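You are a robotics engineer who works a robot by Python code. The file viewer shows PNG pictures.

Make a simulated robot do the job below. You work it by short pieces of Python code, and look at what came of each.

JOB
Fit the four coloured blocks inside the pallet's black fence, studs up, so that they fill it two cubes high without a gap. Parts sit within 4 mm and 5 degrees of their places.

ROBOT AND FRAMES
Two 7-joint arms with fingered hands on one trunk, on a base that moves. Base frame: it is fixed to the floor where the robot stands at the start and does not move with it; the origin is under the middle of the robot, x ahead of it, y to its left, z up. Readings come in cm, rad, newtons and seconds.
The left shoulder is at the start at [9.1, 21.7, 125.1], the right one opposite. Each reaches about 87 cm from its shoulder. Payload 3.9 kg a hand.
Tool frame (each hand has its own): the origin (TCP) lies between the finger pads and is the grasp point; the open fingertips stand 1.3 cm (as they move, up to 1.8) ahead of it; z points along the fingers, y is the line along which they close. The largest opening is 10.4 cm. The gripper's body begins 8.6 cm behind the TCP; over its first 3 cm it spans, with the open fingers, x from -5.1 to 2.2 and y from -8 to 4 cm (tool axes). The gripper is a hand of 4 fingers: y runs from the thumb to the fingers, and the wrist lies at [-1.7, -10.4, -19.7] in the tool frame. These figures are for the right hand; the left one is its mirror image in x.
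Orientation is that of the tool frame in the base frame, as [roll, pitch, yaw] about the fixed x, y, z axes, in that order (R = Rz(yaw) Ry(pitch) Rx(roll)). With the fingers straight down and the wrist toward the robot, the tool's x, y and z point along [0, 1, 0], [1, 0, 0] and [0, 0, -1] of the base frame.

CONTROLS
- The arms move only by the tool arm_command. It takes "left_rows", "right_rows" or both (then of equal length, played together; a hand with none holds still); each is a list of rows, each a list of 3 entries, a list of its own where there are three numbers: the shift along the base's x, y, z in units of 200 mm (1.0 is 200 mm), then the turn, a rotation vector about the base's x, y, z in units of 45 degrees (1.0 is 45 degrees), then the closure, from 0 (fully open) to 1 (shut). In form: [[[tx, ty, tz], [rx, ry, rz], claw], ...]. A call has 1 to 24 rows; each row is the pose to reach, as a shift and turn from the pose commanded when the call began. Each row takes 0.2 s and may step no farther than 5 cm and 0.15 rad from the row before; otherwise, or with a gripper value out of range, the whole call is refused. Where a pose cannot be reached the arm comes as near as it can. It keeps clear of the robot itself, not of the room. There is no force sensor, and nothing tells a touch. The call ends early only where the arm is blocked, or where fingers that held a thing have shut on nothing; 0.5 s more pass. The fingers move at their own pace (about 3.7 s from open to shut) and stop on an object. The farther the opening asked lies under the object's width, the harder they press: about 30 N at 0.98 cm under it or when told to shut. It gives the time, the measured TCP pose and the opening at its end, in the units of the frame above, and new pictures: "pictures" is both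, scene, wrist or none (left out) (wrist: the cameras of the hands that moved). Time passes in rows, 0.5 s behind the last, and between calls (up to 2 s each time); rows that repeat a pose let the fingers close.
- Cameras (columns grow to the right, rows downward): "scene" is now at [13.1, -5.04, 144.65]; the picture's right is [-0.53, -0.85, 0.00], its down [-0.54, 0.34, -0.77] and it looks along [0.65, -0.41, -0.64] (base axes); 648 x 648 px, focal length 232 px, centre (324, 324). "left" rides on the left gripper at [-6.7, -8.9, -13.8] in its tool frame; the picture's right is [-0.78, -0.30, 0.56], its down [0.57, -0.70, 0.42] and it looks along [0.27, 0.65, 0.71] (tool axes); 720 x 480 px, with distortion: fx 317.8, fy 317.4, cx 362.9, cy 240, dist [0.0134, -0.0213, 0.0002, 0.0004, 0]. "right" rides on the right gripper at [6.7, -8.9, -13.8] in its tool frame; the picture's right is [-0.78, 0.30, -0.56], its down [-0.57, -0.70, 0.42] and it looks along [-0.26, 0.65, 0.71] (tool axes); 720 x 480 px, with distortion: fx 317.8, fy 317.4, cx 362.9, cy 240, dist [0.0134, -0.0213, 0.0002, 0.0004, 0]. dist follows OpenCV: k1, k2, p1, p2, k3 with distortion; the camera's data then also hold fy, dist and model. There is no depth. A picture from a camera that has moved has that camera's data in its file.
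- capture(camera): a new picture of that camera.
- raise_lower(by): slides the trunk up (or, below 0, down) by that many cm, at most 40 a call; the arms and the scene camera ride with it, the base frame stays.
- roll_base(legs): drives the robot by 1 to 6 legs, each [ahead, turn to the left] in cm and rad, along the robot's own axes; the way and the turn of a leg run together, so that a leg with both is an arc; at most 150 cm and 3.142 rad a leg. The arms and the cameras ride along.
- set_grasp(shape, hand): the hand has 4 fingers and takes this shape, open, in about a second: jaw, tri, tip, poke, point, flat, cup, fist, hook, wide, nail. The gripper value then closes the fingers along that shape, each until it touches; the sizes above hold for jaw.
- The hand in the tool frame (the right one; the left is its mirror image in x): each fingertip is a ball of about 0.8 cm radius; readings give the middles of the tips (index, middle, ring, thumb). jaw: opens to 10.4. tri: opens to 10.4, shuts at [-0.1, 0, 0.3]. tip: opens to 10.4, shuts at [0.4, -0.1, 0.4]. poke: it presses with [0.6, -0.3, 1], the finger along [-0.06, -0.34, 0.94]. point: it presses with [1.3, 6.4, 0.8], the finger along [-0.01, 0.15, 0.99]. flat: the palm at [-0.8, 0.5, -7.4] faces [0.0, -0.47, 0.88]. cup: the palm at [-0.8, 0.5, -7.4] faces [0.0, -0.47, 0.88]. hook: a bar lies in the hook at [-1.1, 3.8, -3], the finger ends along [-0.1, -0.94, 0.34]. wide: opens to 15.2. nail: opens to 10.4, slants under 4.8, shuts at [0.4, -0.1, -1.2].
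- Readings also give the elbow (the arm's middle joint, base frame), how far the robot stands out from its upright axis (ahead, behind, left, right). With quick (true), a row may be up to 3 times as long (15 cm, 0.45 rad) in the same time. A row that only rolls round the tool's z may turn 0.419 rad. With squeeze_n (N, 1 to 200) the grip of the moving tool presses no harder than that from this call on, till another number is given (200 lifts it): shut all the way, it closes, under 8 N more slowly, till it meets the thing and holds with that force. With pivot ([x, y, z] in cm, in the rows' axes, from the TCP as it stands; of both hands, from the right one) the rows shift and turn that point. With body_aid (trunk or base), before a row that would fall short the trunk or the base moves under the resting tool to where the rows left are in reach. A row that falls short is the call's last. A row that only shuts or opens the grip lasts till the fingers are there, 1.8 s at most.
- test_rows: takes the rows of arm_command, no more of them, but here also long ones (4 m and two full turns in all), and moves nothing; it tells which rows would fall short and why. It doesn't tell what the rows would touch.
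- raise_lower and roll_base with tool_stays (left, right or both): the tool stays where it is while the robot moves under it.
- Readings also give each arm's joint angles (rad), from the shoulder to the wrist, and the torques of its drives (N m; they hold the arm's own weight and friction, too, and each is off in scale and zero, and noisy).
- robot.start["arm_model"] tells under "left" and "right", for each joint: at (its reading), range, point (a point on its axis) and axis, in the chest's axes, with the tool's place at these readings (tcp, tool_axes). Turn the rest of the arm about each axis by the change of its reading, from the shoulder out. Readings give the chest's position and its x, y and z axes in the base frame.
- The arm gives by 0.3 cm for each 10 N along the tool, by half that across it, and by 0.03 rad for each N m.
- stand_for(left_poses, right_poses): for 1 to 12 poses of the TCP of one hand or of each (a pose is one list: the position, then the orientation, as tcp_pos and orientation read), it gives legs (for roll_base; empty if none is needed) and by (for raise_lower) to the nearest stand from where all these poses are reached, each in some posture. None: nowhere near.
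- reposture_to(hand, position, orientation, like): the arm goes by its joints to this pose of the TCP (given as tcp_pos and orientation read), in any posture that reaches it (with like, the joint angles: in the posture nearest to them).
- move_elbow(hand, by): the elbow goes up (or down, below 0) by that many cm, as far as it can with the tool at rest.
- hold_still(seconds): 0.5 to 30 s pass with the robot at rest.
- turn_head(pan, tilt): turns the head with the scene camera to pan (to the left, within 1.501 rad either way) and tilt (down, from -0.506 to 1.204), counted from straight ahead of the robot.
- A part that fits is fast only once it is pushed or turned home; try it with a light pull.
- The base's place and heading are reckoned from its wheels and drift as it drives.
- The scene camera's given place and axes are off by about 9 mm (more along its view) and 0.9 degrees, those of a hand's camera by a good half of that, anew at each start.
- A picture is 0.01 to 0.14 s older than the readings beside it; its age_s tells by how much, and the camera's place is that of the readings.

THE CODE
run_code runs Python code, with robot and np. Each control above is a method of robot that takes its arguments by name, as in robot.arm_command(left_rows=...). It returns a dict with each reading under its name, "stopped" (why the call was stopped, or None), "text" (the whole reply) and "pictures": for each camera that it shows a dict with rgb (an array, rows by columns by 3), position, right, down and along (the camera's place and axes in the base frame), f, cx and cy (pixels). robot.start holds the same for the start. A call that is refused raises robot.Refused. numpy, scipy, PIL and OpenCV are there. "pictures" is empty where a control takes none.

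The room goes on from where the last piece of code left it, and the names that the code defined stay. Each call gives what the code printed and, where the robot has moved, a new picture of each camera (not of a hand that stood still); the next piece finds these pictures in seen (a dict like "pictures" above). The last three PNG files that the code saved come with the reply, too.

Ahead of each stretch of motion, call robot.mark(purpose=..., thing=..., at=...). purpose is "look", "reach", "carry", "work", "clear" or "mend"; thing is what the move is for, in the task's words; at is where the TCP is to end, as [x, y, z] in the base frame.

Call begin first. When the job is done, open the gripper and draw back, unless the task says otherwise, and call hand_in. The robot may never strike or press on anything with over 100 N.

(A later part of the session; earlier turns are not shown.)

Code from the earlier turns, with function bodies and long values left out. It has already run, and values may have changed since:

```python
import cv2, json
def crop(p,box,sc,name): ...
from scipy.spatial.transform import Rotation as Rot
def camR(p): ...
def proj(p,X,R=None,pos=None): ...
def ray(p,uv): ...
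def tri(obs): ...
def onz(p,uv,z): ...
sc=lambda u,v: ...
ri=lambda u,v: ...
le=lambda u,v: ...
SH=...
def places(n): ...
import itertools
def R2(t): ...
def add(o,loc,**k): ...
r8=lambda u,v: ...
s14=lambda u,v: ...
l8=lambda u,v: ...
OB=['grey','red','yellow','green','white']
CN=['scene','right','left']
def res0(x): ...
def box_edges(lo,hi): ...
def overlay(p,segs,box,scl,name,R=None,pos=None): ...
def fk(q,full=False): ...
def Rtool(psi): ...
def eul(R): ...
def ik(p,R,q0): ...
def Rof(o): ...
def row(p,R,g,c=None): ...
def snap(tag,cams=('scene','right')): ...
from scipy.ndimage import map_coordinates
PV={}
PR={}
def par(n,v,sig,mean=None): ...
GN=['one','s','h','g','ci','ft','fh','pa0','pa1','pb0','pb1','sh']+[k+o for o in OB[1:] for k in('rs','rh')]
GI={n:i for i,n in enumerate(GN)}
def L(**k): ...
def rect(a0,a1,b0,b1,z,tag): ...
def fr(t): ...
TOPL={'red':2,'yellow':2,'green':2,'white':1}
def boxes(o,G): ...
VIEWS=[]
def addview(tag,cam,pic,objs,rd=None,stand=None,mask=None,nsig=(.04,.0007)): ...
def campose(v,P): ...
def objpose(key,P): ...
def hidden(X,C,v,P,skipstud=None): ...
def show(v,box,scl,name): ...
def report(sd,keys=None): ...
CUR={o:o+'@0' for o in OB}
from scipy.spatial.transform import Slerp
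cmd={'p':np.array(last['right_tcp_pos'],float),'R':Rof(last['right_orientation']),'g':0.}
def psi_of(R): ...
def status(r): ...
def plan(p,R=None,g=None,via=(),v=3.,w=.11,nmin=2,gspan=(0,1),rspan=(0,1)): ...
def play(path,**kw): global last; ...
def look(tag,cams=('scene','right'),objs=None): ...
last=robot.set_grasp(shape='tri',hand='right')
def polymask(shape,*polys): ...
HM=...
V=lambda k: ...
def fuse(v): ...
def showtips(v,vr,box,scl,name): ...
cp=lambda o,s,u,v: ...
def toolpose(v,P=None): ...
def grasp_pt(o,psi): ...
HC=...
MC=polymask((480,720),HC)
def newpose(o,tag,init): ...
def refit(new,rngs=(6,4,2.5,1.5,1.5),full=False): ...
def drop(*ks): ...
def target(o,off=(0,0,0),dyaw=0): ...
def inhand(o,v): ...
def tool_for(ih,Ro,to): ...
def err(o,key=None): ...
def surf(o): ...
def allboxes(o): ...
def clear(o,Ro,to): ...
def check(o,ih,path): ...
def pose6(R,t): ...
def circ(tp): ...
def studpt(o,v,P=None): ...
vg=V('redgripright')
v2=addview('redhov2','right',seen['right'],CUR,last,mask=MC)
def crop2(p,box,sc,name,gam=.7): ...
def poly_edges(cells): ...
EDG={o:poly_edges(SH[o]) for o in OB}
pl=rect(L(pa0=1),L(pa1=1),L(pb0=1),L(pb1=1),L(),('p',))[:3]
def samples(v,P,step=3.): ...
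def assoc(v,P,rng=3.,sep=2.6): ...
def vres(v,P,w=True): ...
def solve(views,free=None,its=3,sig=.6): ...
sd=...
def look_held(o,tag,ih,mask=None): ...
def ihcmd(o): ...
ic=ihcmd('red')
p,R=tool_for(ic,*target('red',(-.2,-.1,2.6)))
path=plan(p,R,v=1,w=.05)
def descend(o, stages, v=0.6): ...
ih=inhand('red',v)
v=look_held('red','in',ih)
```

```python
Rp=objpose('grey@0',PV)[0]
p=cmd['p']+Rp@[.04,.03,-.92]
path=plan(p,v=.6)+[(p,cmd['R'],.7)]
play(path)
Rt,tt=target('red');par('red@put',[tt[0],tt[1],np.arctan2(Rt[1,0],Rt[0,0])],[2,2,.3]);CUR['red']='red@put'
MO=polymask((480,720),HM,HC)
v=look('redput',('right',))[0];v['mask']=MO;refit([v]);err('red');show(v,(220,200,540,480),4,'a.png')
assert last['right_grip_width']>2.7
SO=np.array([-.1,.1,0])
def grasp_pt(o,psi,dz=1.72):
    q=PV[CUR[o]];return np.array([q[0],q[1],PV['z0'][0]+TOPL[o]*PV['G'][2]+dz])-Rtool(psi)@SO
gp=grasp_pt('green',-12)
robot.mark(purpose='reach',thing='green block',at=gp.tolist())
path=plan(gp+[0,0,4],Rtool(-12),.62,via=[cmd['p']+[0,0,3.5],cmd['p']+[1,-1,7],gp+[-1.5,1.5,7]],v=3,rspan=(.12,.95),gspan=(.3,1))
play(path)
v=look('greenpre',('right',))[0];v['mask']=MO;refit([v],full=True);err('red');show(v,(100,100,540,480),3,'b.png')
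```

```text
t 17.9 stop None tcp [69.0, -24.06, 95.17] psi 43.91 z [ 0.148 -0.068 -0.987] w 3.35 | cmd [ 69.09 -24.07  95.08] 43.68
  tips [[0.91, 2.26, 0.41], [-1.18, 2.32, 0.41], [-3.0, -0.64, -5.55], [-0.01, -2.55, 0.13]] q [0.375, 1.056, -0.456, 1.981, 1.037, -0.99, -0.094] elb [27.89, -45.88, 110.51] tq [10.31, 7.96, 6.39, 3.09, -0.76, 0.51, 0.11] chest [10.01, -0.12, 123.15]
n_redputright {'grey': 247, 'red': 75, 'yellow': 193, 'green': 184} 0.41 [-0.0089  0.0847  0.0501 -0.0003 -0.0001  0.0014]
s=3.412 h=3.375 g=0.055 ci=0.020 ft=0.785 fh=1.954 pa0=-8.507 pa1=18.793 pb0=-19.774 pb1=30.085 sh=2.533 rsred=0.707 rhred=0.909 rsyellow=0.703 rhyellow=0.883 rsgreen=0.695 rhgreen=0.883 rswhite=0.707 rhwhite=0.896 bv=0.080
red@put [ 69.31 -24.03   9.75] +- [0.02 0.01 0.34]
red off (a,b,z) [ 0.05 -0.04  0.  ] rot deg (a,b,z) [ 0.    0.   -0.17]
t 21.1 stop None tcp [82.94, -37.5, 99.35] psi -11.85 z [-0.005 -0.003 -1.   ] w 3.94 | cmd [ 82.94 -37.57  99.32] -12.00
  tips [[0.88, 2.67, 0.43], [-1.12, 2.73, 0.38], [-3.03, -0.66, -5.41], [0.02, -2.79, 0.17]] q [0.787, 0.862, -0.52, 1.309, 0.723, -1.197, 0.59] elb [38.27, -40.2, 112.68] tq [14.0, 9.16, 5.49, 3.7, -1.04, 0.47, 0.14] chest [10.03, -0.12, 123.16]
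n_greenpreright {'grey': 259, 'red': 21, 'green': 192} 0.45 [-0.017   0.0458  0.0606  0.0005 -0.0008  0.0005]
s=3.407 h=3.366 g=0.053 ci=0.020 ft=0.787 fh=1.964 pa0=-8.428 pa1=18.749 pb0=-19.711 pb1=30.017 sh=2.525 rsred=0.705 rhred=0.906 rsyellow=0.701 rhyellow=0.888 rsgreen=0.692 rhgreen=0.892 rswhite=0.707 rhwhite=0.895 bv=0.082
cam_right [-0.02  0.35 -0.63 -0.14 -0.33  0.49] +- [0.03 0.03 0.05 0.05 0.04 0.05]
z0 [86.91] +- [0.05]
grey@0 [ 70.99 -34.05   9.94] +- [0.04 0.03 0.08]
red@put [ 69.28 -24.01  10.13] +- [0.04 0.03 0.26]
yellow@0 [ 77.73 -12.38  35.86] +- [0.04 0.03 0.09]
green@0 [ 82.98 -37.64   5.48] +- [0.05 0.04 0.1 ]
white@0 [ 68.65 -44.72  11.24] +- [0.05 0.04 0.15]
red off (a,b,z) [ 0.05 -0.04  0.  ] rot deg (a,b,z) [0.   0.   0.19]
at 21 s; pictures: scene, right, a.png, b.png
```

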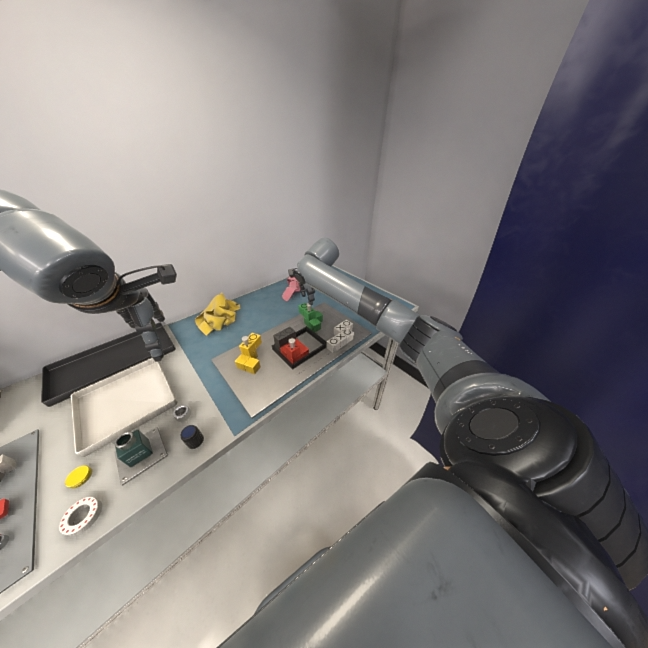

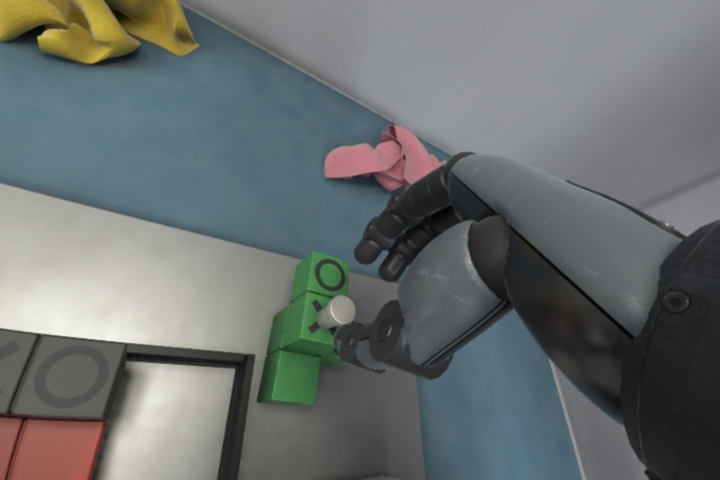

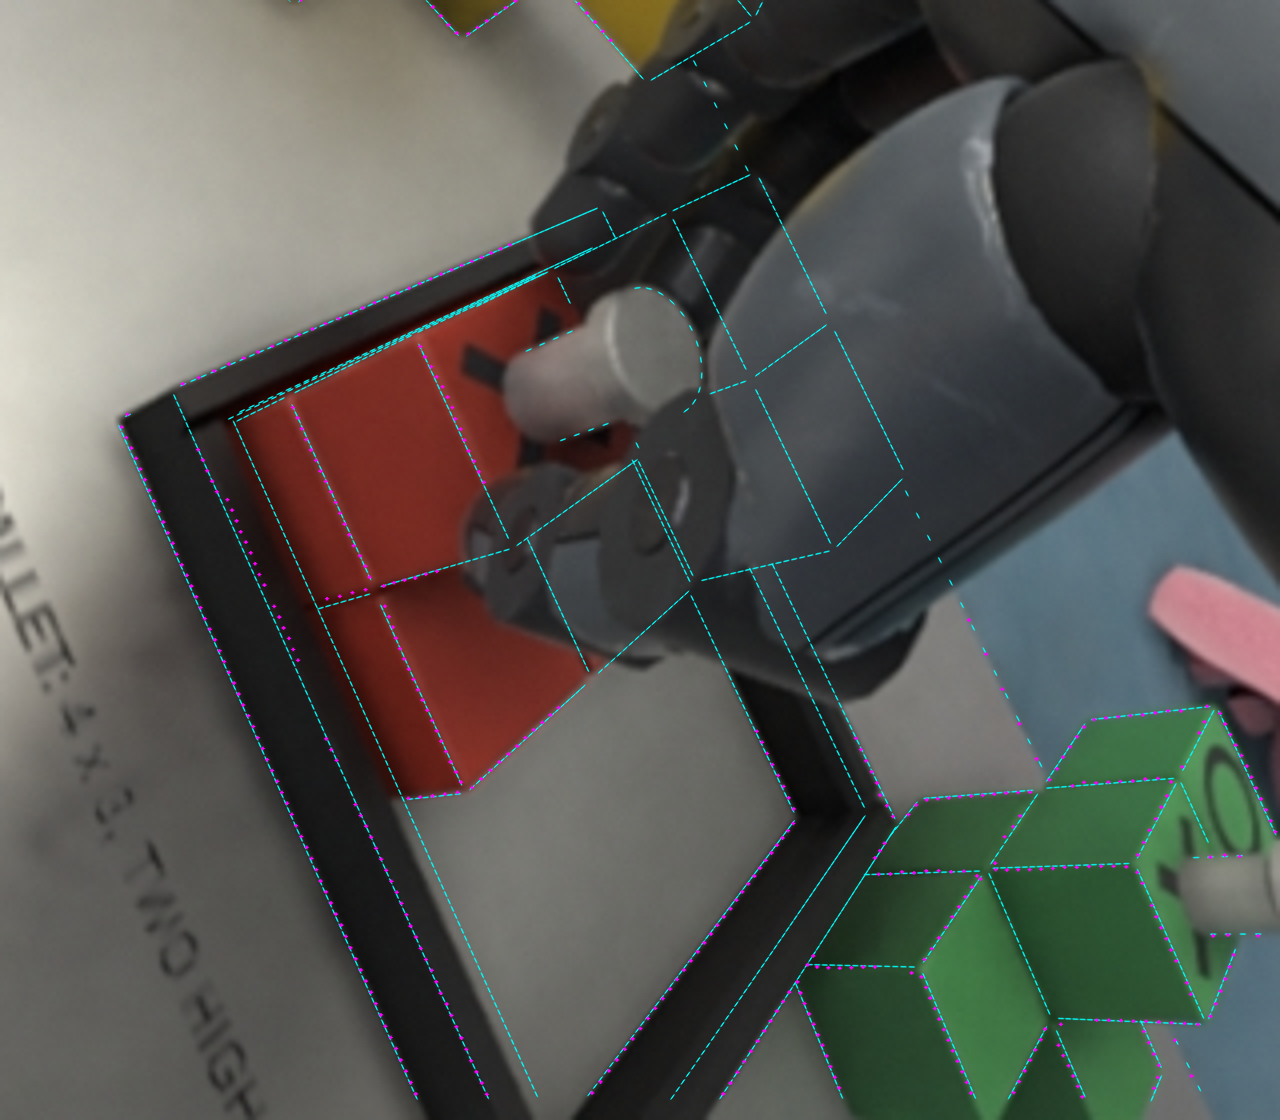

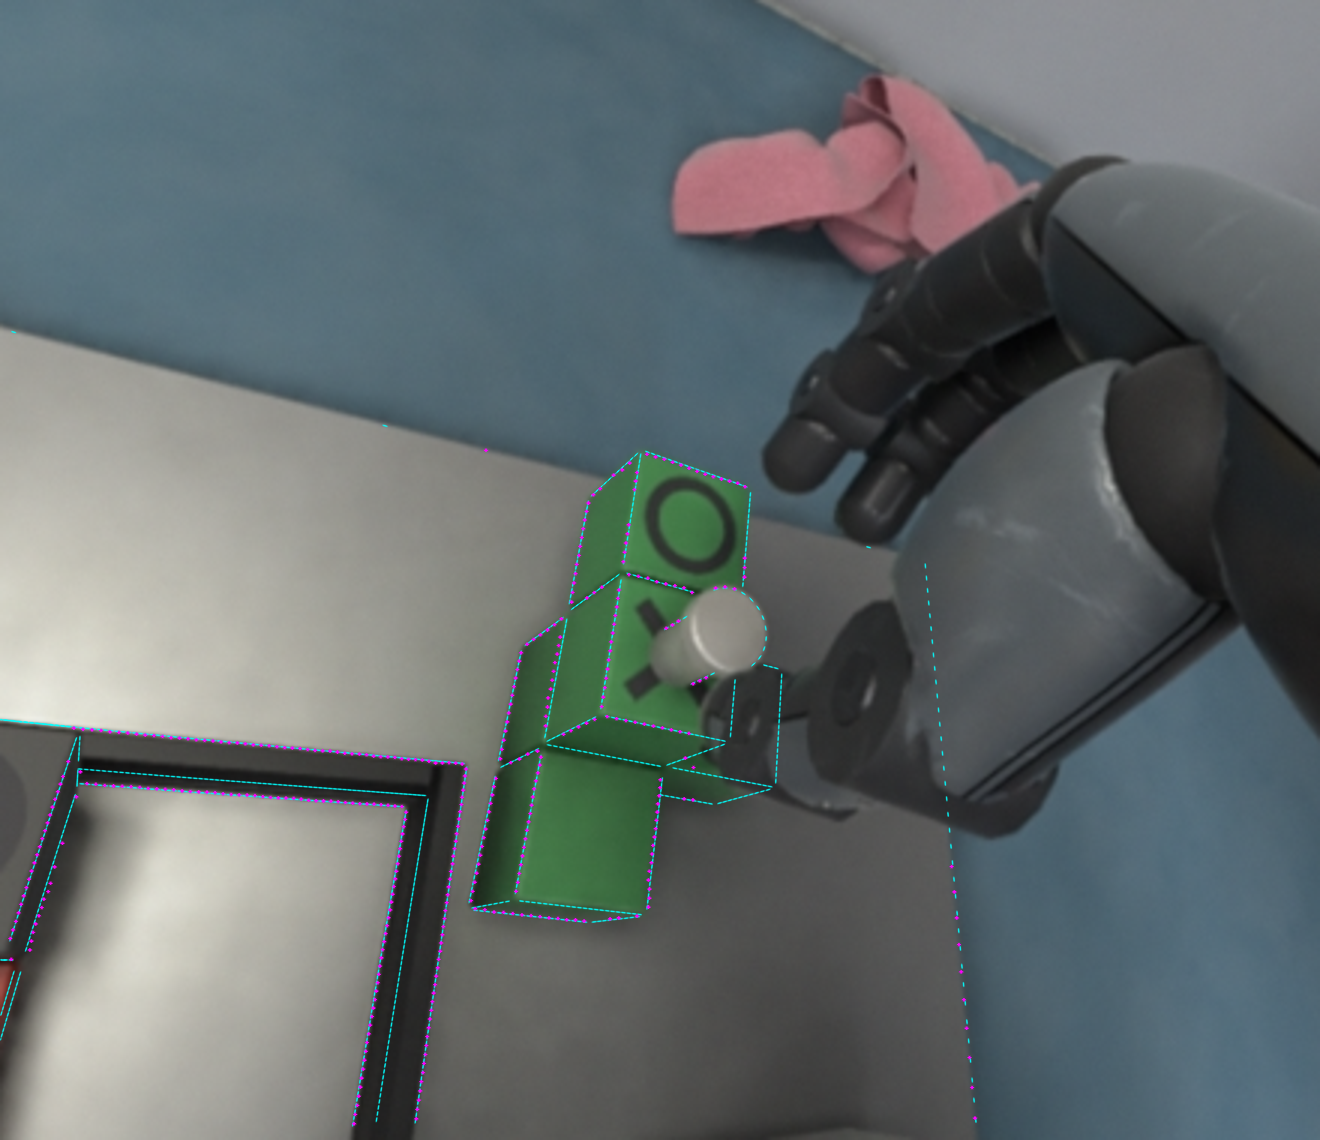

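```python
R,t=toolpose(v);bias=t-cmd['p'];print('bias',bias)
gp=grasp_pt('green',-12,1.76)-bias*.7
play(plan(gp,Rtool(-12),.72,via=[gp+[0,0,2]],v=1.5)+[(gp,Rtool(-12),1.)]*2,squeeze_n=25)
assert .35<last['right_grip_width']<1.3
Ro,to=objpose(CUR['green'],PV);R=Rof(last['right_orientation']);ih=(R.T@Ro,R.T@(to-np.array(last['right_tcp_pos'])))
v=look_held('green','grip',ih);show(v,(220,200,540,480),4,'a.png')
ih=inhand('green',v)
p,R=tool_for(ih,*target('green',(-.1,-.8,4.5)));print(psi_of(R),R[:,2])
R=Rtool(psi_of(R));p=target('green',(-.1,-.8,4.5))[1]-R@ih[1]
path=plan(p,R,via=[cmd['p']+[0,0,5.5],p+[1.5,-3,1.3]],v=2.5,w=.13,rspan=(.15,.97))
assert check('green',ih,path)>.6
print(robot.test_rows(right_rows=[row(*s) for s in path])['text'])
```

```text
bias [ 0.05604544  0.10216316 -0.02615557]
t 25.0 stop None tcp [82.86, -37.58, 95.48] psi -11.91 z [-0.003 -0.003 -1.   ] w 0.64 | cmd [ 82.86 -37.59  95.42] -12.00
  tips [[0.75, 0.7, 0.28], [-1.12, 0.66, 0.28], [-3.0, -0.49, -6.34], [-0.04, -1.29, 0.21]] q [0.742, 0.831, -0.538, 1.278, 0.684, -1.122, 0.599] elb [37.39, -39.94, 111.28] tq [14.78, 8.7, 5.61, 4.02, -1.1, 0.41, 0.17] chest [10.05, -0.15, 123.15]
n_greengripright {'grey': 390, 'red': 32, 'green': 165} 0.55 [ 0.0039 -0.0356 -0.0073 -0.0003 -0.0011  0.0011]
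s=3.407 h=3.366 g=0.053 ci=0.020 ft=0.787 fh=1.964 pa0=-8.428 pa1=18.749 pb0=-19.711 pb1=30.017 sh=2.525 rsred=0.705 rhred=0.906 rsyellow=0.701 rhyellow=0.888 rsgreen=0.692 rhgreen=0.892 rswhite=0.707 rhwhite=0.895 bv=0.082
green@grip [ 82.91 -37.69   8.86   0.02   0.82  -1.1 ] +- [0.02 0.03 0.19 0.07 0.2  0.33]
green off (a,b,z) [11.12 -9.06  0.02] rot deg (a,b,z) [  1.45  -0.47 -91.08]
in hand [-0.14  0.07  8.52] moved [-0.14 -0.08 -0.05] [-0.96  0.85 -3.38] stud [-0.3  -0.08  0.34] [-0.17 -0.02  0.39]
tool-cmd [0.03 0.06 0.03] [-0.06  0.18  0.09]
{'grey': np.float64(1.39), 'red': 9, 'yellow': 9, 'white': np.float64(5.21)}
79.15893886948516 [ 0.01567955 -0.02202363 -0.99963449]
clear grey:1.44 grey:1.44 grey:1.44 grey:1.53 grey:2.38 grey:2.95 grey:3.26 grey:3.51 whit:3.35 whit:3.04 whit:2.86 whit:2.83 whit:2.64 whit:2.32 whit:2.03 whit:1.76 grey:1.54 grey:1.07 grey:0.93
every row is in reach
right fingertips at the last pose, as now bent (base frame): [[69.7, -30.7, 99.7], [71.5, -31.0, 99.7], [73.2, -32.5, 106.4], [70.1, -32.8, 99.8]]
at 25 s; pictures: scene, right, a.png
```

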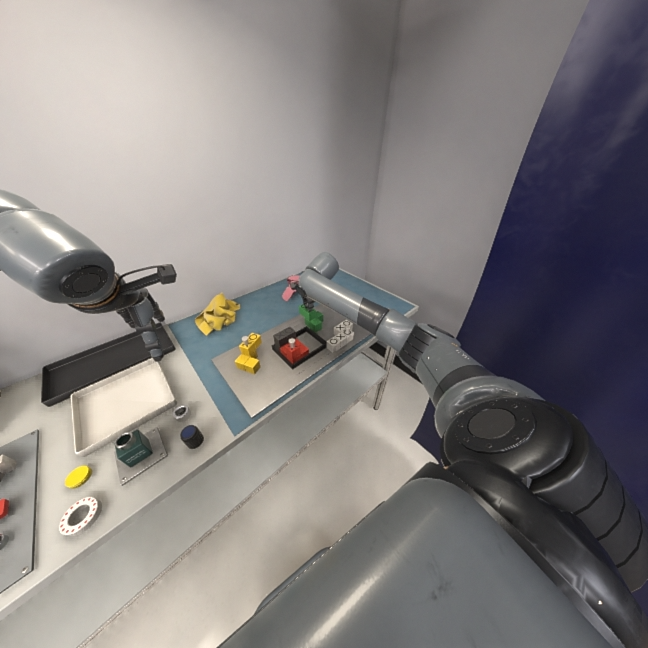

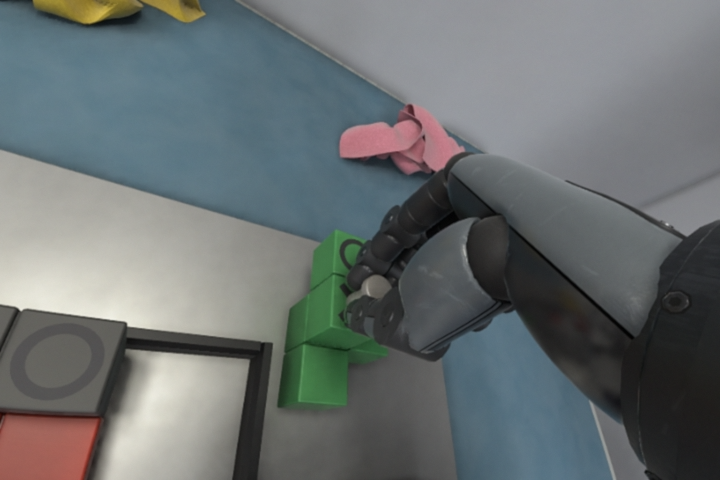

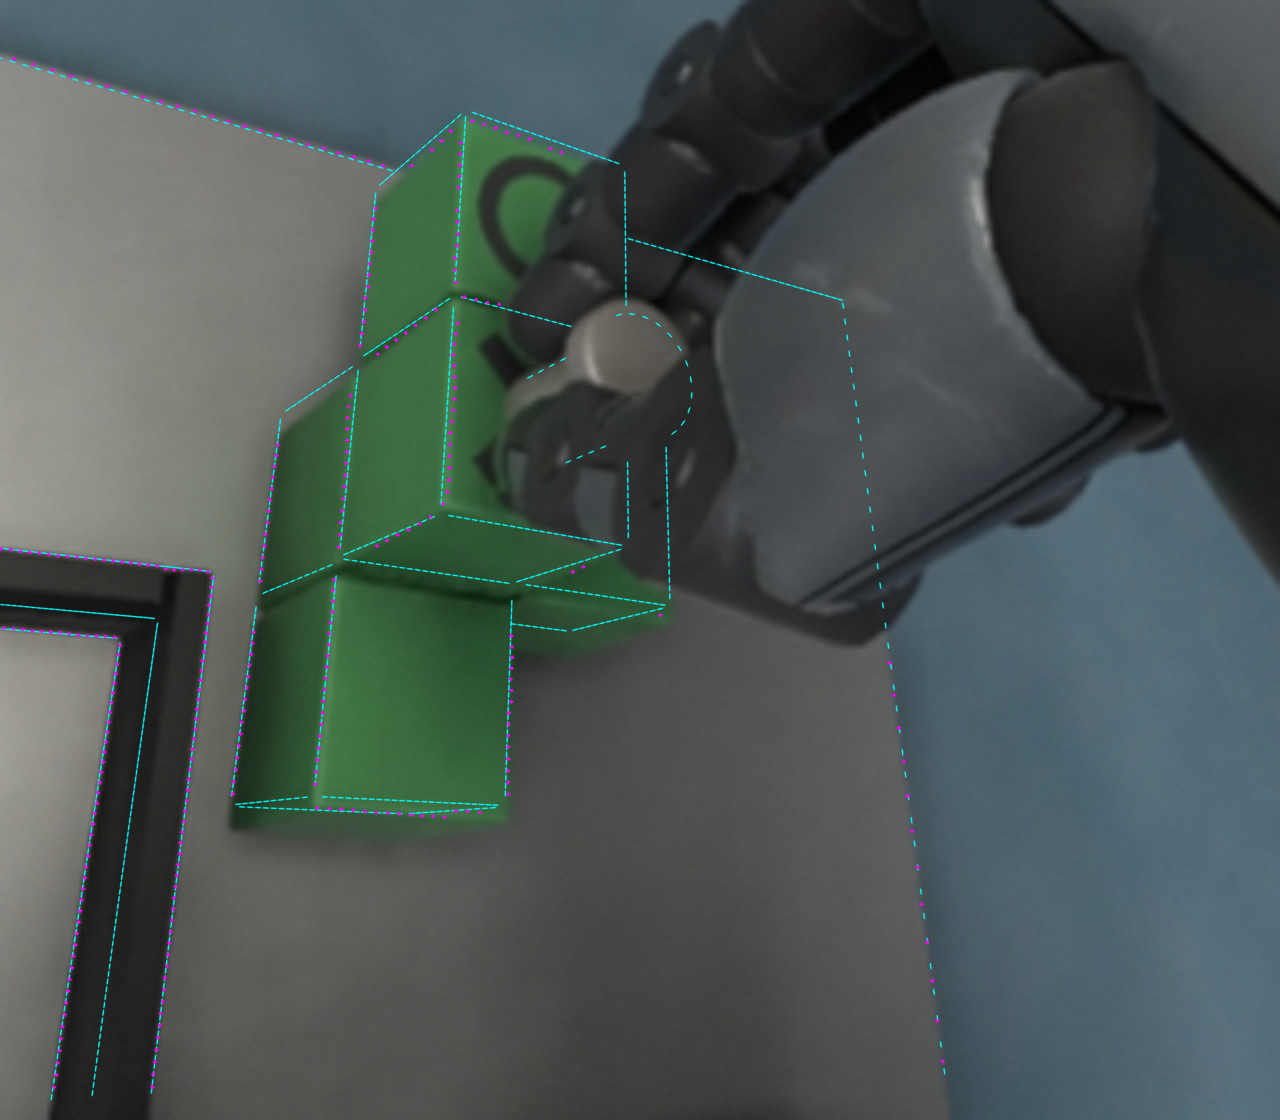

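```python
def coarse(o,v,span=(10,10,8),st=1.):
    key=v['objs'][o];G=PV['G'];Rc,C=campose(v,PV);Rt,tt=toolpose(v);piv=tt+Rt@v['held'][1];hp=np.array([0,0,TOPL[o]*G[2]+1.45])
    im=cv2.GaussianBlur(v['im'],(0,0),1.0);gx=cv2.Sobel(im,cv2.CV_32F,1,0)/8;gy=cv2.Sobel(im,cv2.CV_32F,0,1)/8
    T=[cv2.GaussianBlur(a.sum(2),(0,0),.8)*~v['mask'] for a in(gx*gx,gx*gy,gy*gy)]
    Ro,to=objpose(key,PV);Sm=[s for s in samples(v,PV,4) if s[0]==o and s[4] in('oc','in','seam') and not v['mask'][int(s[2][1]),int(s[2][0])]]
    X=(np.array([s[1] for s in Sm])@G-hp)@Ro.T;n=np.array([[-s[3][1],s[3][0]] for s in Sm])
    rv=np.radians(np.array(list(itertools.product(*[np.arange(-a,a+.1,st) for a in span]))));Ms=Rot.from_rotvec(rv).as_matrix()
    uv=proj(v['p'],(np.einsum('kij,nj->kni',Ms,X)+piv).reshape(-1,3),Rc,C)
    a,b,c=[map_coordinates(t,[uv[:,1],uv[:,0]],order=1).reshape(len(rv),-1) for t in T]
    gn=np.sqrt(np.maximum(a*n[:,0]**2+2*b*n[:,0]*n[:,1]+c*n[:,1]**2,0));gt=np.sqrt(np.maximum(a+c-gn**2,0))
    sc_=np.tanh(np.maximum(gn-gt,0)/8).mean(1);k=np.argmax(sc_);R=Ms[k]@Ro
    PV[key]=np.array(pose6(R,piv-R@hp));print('coarse',np.degrees(rv[k]),sc_[k].round(2))
def fit_held(o,v,ih):
    fuse(v);PR[v['key']]=(np.zeros(6),np.array([.05]*3+[.0012]*3))
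    v['skip']=(o,)
    for rng in(4,2): assoc(v,PV,rng);solve([v],{v['key']})
    v['skip']=();coarse(o,v);coarse(o,v,(3,3,3),.5)
    refit([v],(3,2.5,2,1.5));err(o)
    n=inhand(o,v);print('in hand',n[1].round(2),'moved',(n[1]-ih[1]).round(2),np.degrees(Rot.from_matrix(n[0]@ih[0].T).as_rotvec()).round(2),'stud',studpt(o,v).round(2),v['held'][1].round(2))
    R,t=toolpose(v);print('tool-cmd',(t-cmd['p']).round(2),np.degrees(Rot.from_matrix(R@cmd['R'].T).as_rotvec()).round(2))
    print({k:round(float(d),2) for k,d in clear(o,*objpose(CUR[o],PV)).items()})
def look_held(o,tag,ih,mask=None):
    R=Rof(last['right_orientation']);t=np.array(last['right_tcp_pos'])
    newpose(o,tag,pose6(R@ih[0],t+R@ih[1]))
    v=look(o+tag,('right',))[0];v['mask']=MC if mask is None else mask
    v['held']=(o,np.r_[circ(last['right_fingertips'])+[0,.07],(ih[1]+ih[0]@[0,0,TOPL[o]*PV['G'][2]+1.45])[2]])
    fit_held(o,v,ih);return v
fit_held('green',v,ih);show(v,(220,200,540,480),4,'a.png');show(v,(0,120,360,480),3,'b.png')
```

```text
coarse [-2.  4. -2.] 0.6
coarse [0.5 0.  0.5] 0.6
n_greengripright {'grey': 391, 'red': 32, 'green': 215} 0.47 [ 0.0037 -0.0357 -0.0074 -0.0003 -0.0011  0.0011]
s=3.407 h=3.366 g=0.053 ci=0.020 ft=0.787 fh=1.964 pa0=-8.428 pa1=18.749 pb0=-19.711 pb1=30.017 sh=2.525 rsred=0.705 rhred=0.906 rsyellow=0.701 rhyellow=0.888 rsgreen=0.692 rhgreen=0.892 rswhite=0.707 rhwhite=0.895 bv=0.082
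green@grip [ 82.48 -37.74   7.37   0.08   0.24   2.47] +- [0.02 0.02 0.16 0.04 0.19 0.27]
green off (a,b,z) [10.69 -9.02  0.08] rot deg (a,b,z) [ -1.43   2.38 -92.55]
in hand [-0.27 -0.34  8.46] moved [-0.13 -0.41 -0.06] [ 3.39 -1.32  1.46] stud [-0.25 -0.01  0.28] [-0.17 -0.02  0.39]
tool-cmd [0.03 0.06 0.03] [-0.06  0.18  0.08]
{'grey': 1.23, 'red': 8.9, 'yellow': 9.0, 'white': 4.87}
at 25 s; pictures: a.png, b.png
```

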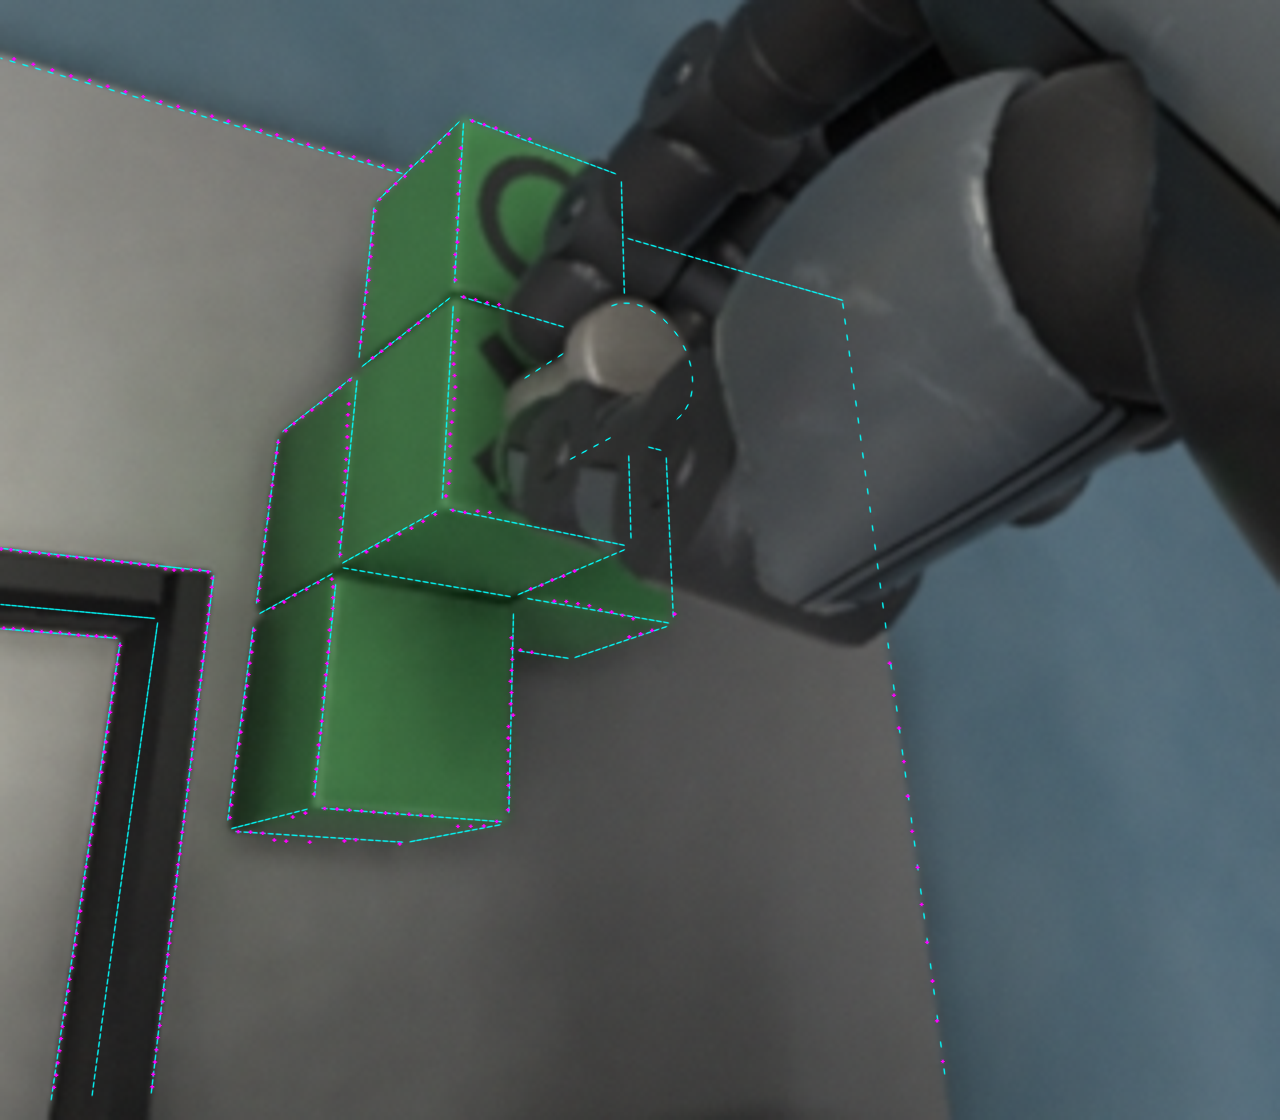

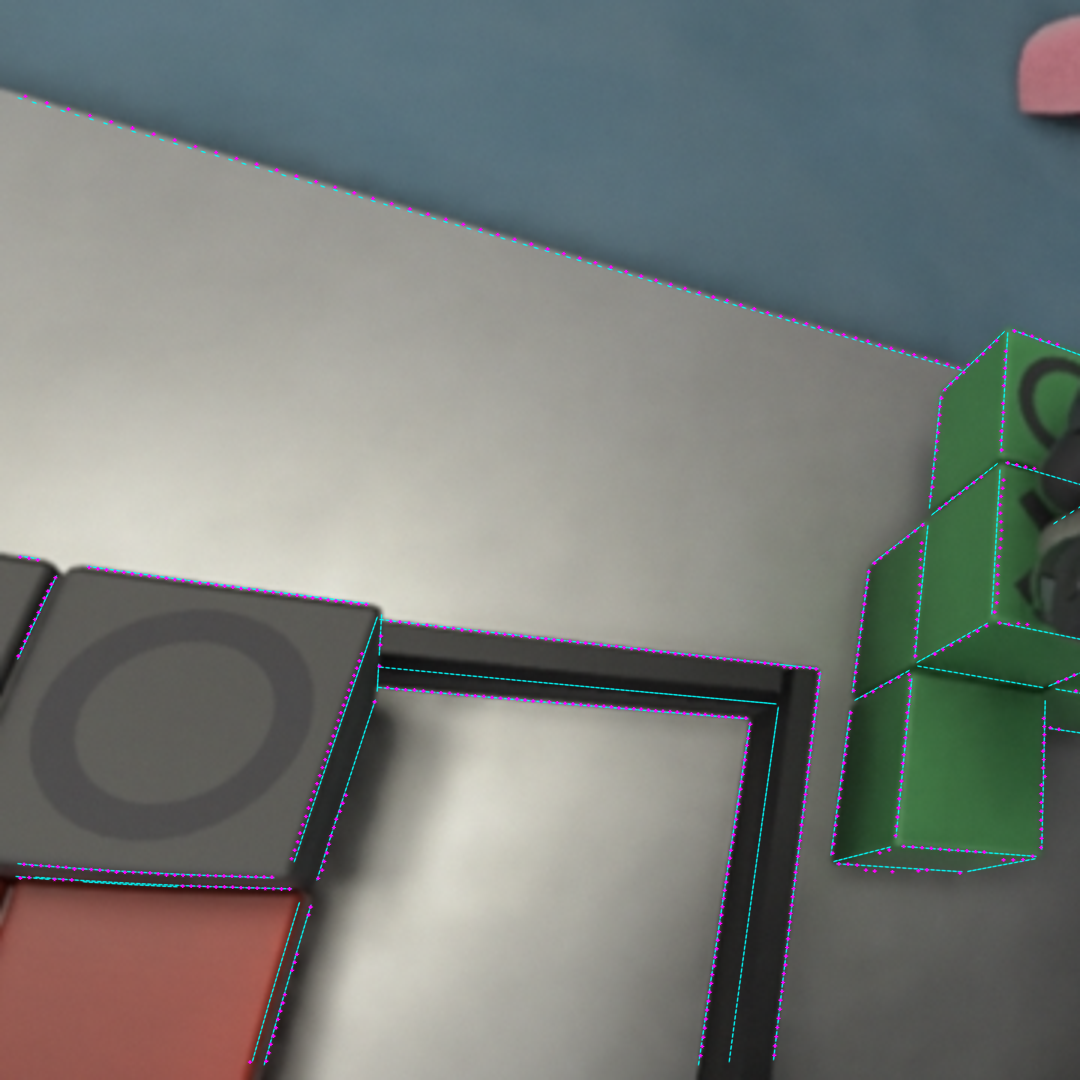

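```python
ih=inhand('green',v)
p,R=tool_for(ih,*target('green',(-.1,-.8,4.4)))
path=plan(p,R,via=[cmd['p']+[0,0,5.8],p+[1.5,-3,1.3]],v=2.5,w=.13,rspan=(.15,.97))
assert check('green',ih,path)>.6
robot.mark(purpose='carry',thing='green block',at=tool_for(ih,*target('green'))[0].tolist())
play(path)
v=look_held('green','hov',ih);show(v,(200,160,540,480),4,'a.png')
```

```text
clear grey:1.28 grey:1.28 grey:1.28 grey:1.59 grey:2.52 grey:3.14 grey:3.43 grey:3.66 whit:3.43 whit:3.14 whit:2.95 whit:2.88 whit:2.69 whit:2.36 whit:2.06 whit:1.77 grey:1.55 grey:1.07 grey:0.93
t 29.1 stop None tcp [70.19, -31.42, 99.96] psi 80.91 z [ 0.004  0.039 -0.999] w 0.59 | cmd [ 70.2  -31.46  99.77] 80.65
  tips [[0.75, 0.7, 0.28], [-1.12, 0.66, 0.28], [-2.96, -0.42, -6.46], [-0.02, -1.23, 0.19]] q [0.693, 0.972, -0.304, 1.401, 1.703, -1.574, -1.072] elb [35.42, -43.38, 113.43] tq [13.81, 9.43, 6.26, 3.44, 0.13, 0.35, 0.16] chest [9.98, -0.1, 123.4]
coarse [-2.  2.  0.] 0.67
coarse [0.5 0.  0. ] 0.67
n_greenhovright {'grey': 160, 'red': 53, 'yellow': 82, 'green': 233, 'white': 114} 0.4 [-0.0241  0.0331 -0.0014 -0.0004  0.0007  0.0008]
s=3.407 h=3.366 g=0.053 ci=0.020 ft=0.787 fh=1.964 pa0=-8.428 pa1=18.749 pb0=-19.711 pb1=30.017 sh=2.525 rsred=0.705 rhred=0.906 rsyellow=0.701 rhyellow=0.888 rsgreen=0.692 rhgreen=0.892 rswhite=0.707 rhwhite=0.895 bv=0.082
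green@hov [ 69.99 -31.67 100.11   4.62  -1.67   2.75] +- [0.01 0.01 0.11 0.03 0.19 0.17]
green off (a,b,z) [-0.57 -0.89  4.62] rot deg (a,b,z) [-1.17  2.99  0.17]
in hand [ 0.11 -0.6   8.38] moved [ 0.38 -0.26 -0.08] [2.07 2.52 0.2 ] stud [-0.22  0.03  0.22] [-0.17  0.02  0.28]
tool-cmd [-0.04  0.03  0.15] [-0.02 -0.08  0.26]
{'grey': 1.09, 'red': 1.36, 'yellow': 9.0, 'white': 1.51}
at 29 s; pictures: scene, right, a.png
```

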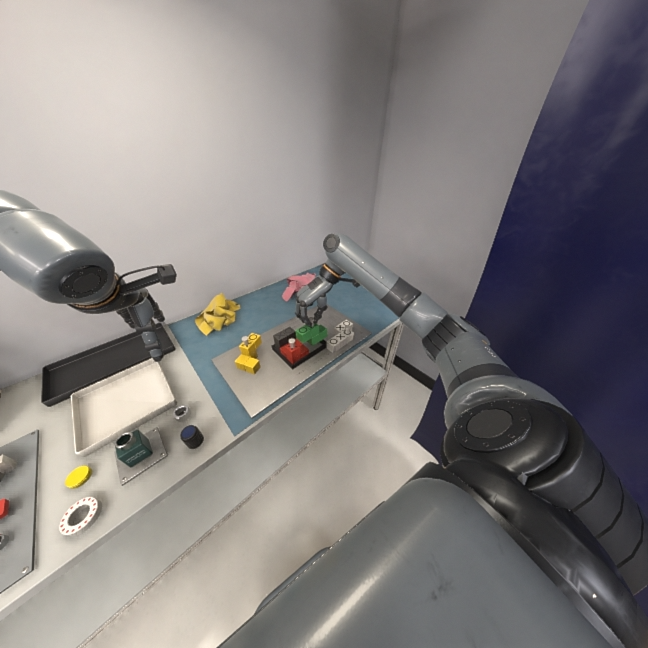

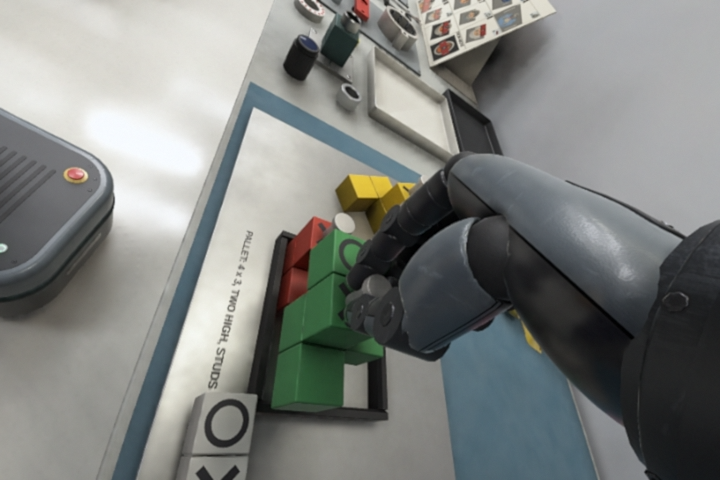

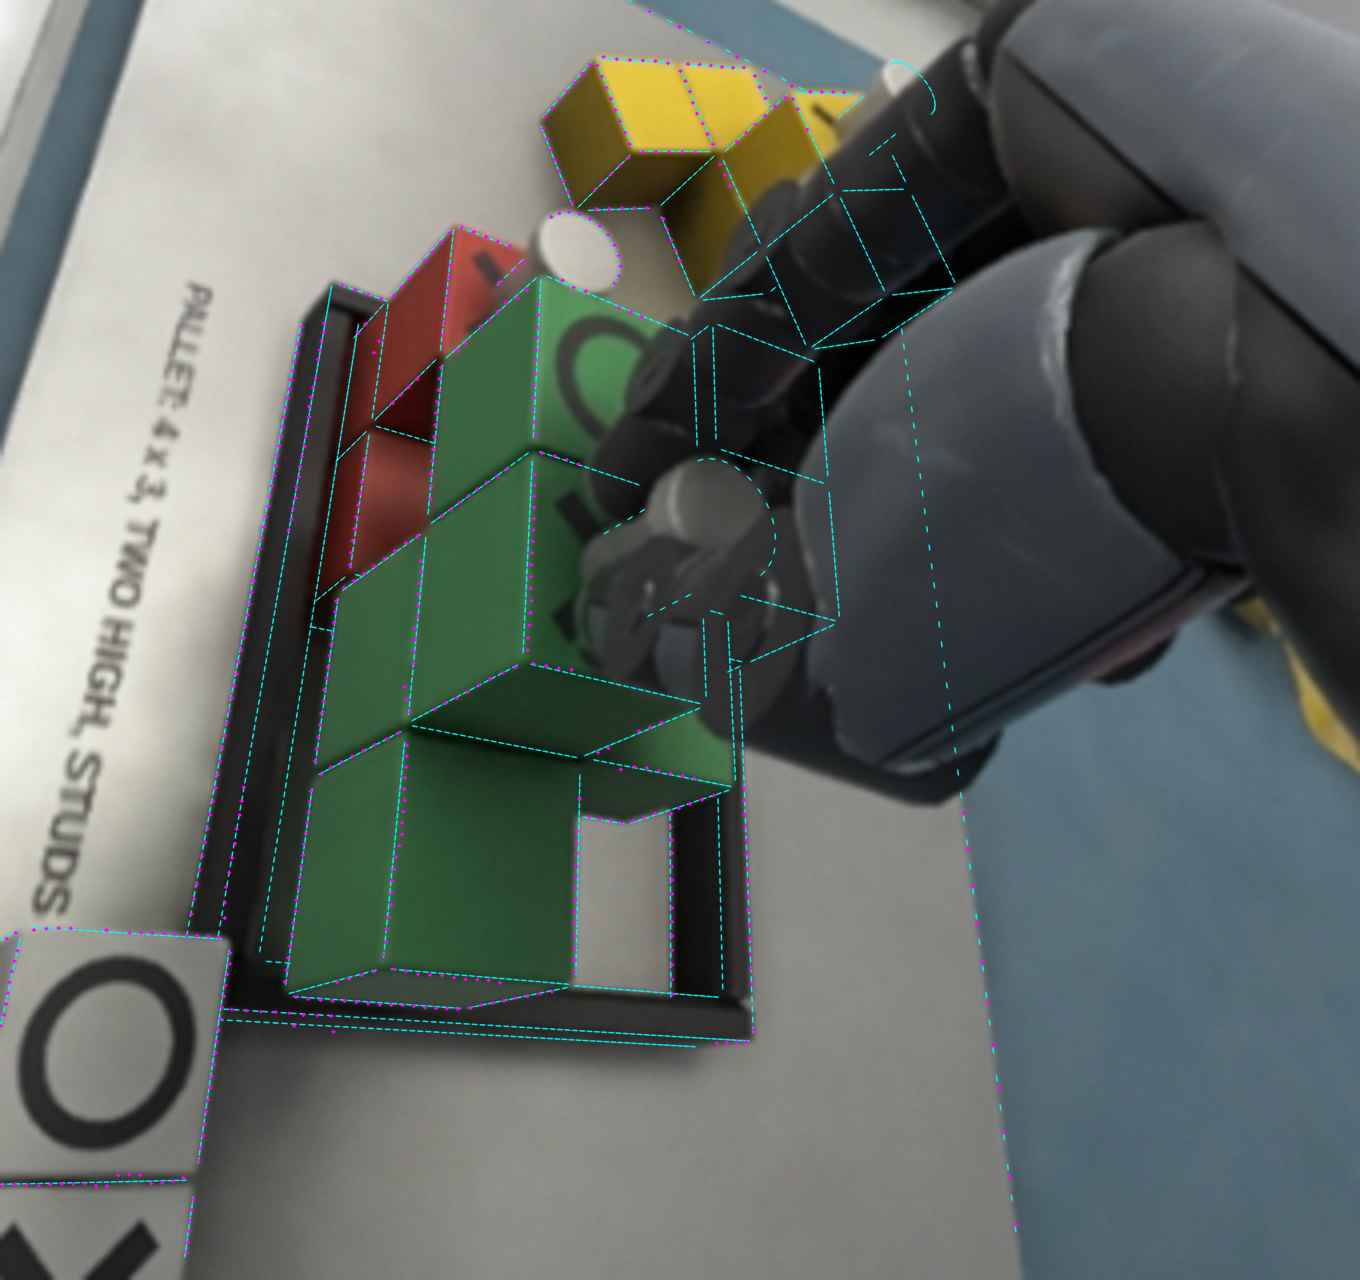

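```python
sd=solve(VIEWS,its=2);report(sd,['cam_right','z0']+list(CUR.values()));err('red');err('green')
ih=inhand('green',v)
play(descend('green',[(.1,-.3,3.8),(.12,-.12,2.4)],v=.6))
v=look_held('green','lev',ih);show(v,(200,160,540,480),4,'a.png')
```

```text
s=3.409 h=3.366 g=0.056 ci=0.011 ft=0.792 fh=1.968 pa0=-8.408 pa1=18.778 pb0=-19.687 pb1=30.014 sh=2.525 rsred=0.703 rhred=0.907 rsyellow=0.701 rhyellow=0.886 rsgreen=0.691 rhgreen=0.891 rswhite=0.706 rhwhite=0.893 bv=0.083
cam_right [-0.04  0.34 -0.62 -0.15 -0.34  0.5 ] +- [0.03 0.03 0.04 0.05 0.04 0.05]
z0 [86.91] +- [0.05]
grey@0 [ 70.97 -34.04   9.94] +- [0.03 0.03 0.07]
red@put [ 69.28 -24.    10.05] +- [0.03 0.02 0.15]
yellow@0 [ 77.72 -12.38  35.85] +- [0.03 0.03 0.09]
green@hov [ 69.98 -31.65 100.11   4.62  -1.69   2.8 ] +- [0.03 0.03 0.13 0.04 0.19 0.18]
white@0 [ 68.64 -44.7   11.24] +- [0.04 0.03 0.12]
red off (a,b,z) [ 0.06 -0.04  0.  ] rot deg (a,b,z) [0.   0.   0.11]
green off (a,b,z) [-0.56 -0.88  4.62] rot deg (a,b,z) [-1.17  3.05  0.17]
clear grey:0.72 grey:0.41 red:0.30 red:0.24 red:0.18
t 30.4 stop None tcp [70.32, -30.66, 97.56] psi 80.69 z [ 0.051  0.07  -0.996] w 0.59 | cmd [ 70.34 -30.83  97.56] 80.62
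  tips [[0.64, 0.8, 0.37], [-1.12, 0.66, 0.28], [-2.96, -0.42, -6.46], [-0.02, -1.23, 0.19]] q [0.628, 0.955, -0.286, 1.431, 1.691, -1.499, -1.108] elb [34.38, -43.55, 112.07] tq [13.56, 9.99, 6.35, 3.72, 0.16, 0.36, 0.12] chest [10.0, -0.09, 123.4]
coarse [0. 0. 0.] 0.71
coarse [-0.5  0.5  0. ] 0.73
n_greenlevright {'grey': 182, 'red': 55, 'yellow': 70, 'green': 241, 'white': 96} 0.39 [ 0.002  -0.019  -0.044   0.      0.0002  0.0008]
s=3.409 h=3.366 g=0.056 ci=0.011 ft=0.792 fh=1.968 pa0=-8.408 pa1=18.778 pb0=-19.687 pb1=30.014 sh=2.525 rsred=0.703 rhred=0.907 rsyellow=0.701 rhyellow=0.886 rsgreen=0.691 rhgreen=0.891 rswhite=0.706 rhwhite=0.893 bv=0.083
green@lev [ 70.43 -30.75  99.9    2.3   -0.17   0.54] +- [0.01 0.01 0.11 0.03 0.18 0.17]
green off (a,b,z) [ 0.04 -0.08  2.3 ] rot deg (a,b,z) [-0.08  0.56 -0.05]
in hand [ 0.19 -0.63  8.4 ] moved [ 0.06 -0.02  0.02] [ 0.22  0.36 -0.2 ] stud [-0.2   0.04  0.26] [-0.18  0.01  0.23]
tool-cmd [-0.04  0.09  0.07] [-0.03  0.09  0.01]
{'grey': 0.19, 'red': 0.13, 'yellow': 9.0, 'white': 1.07}
at 30 s; pictures: scene, right, a.png
```

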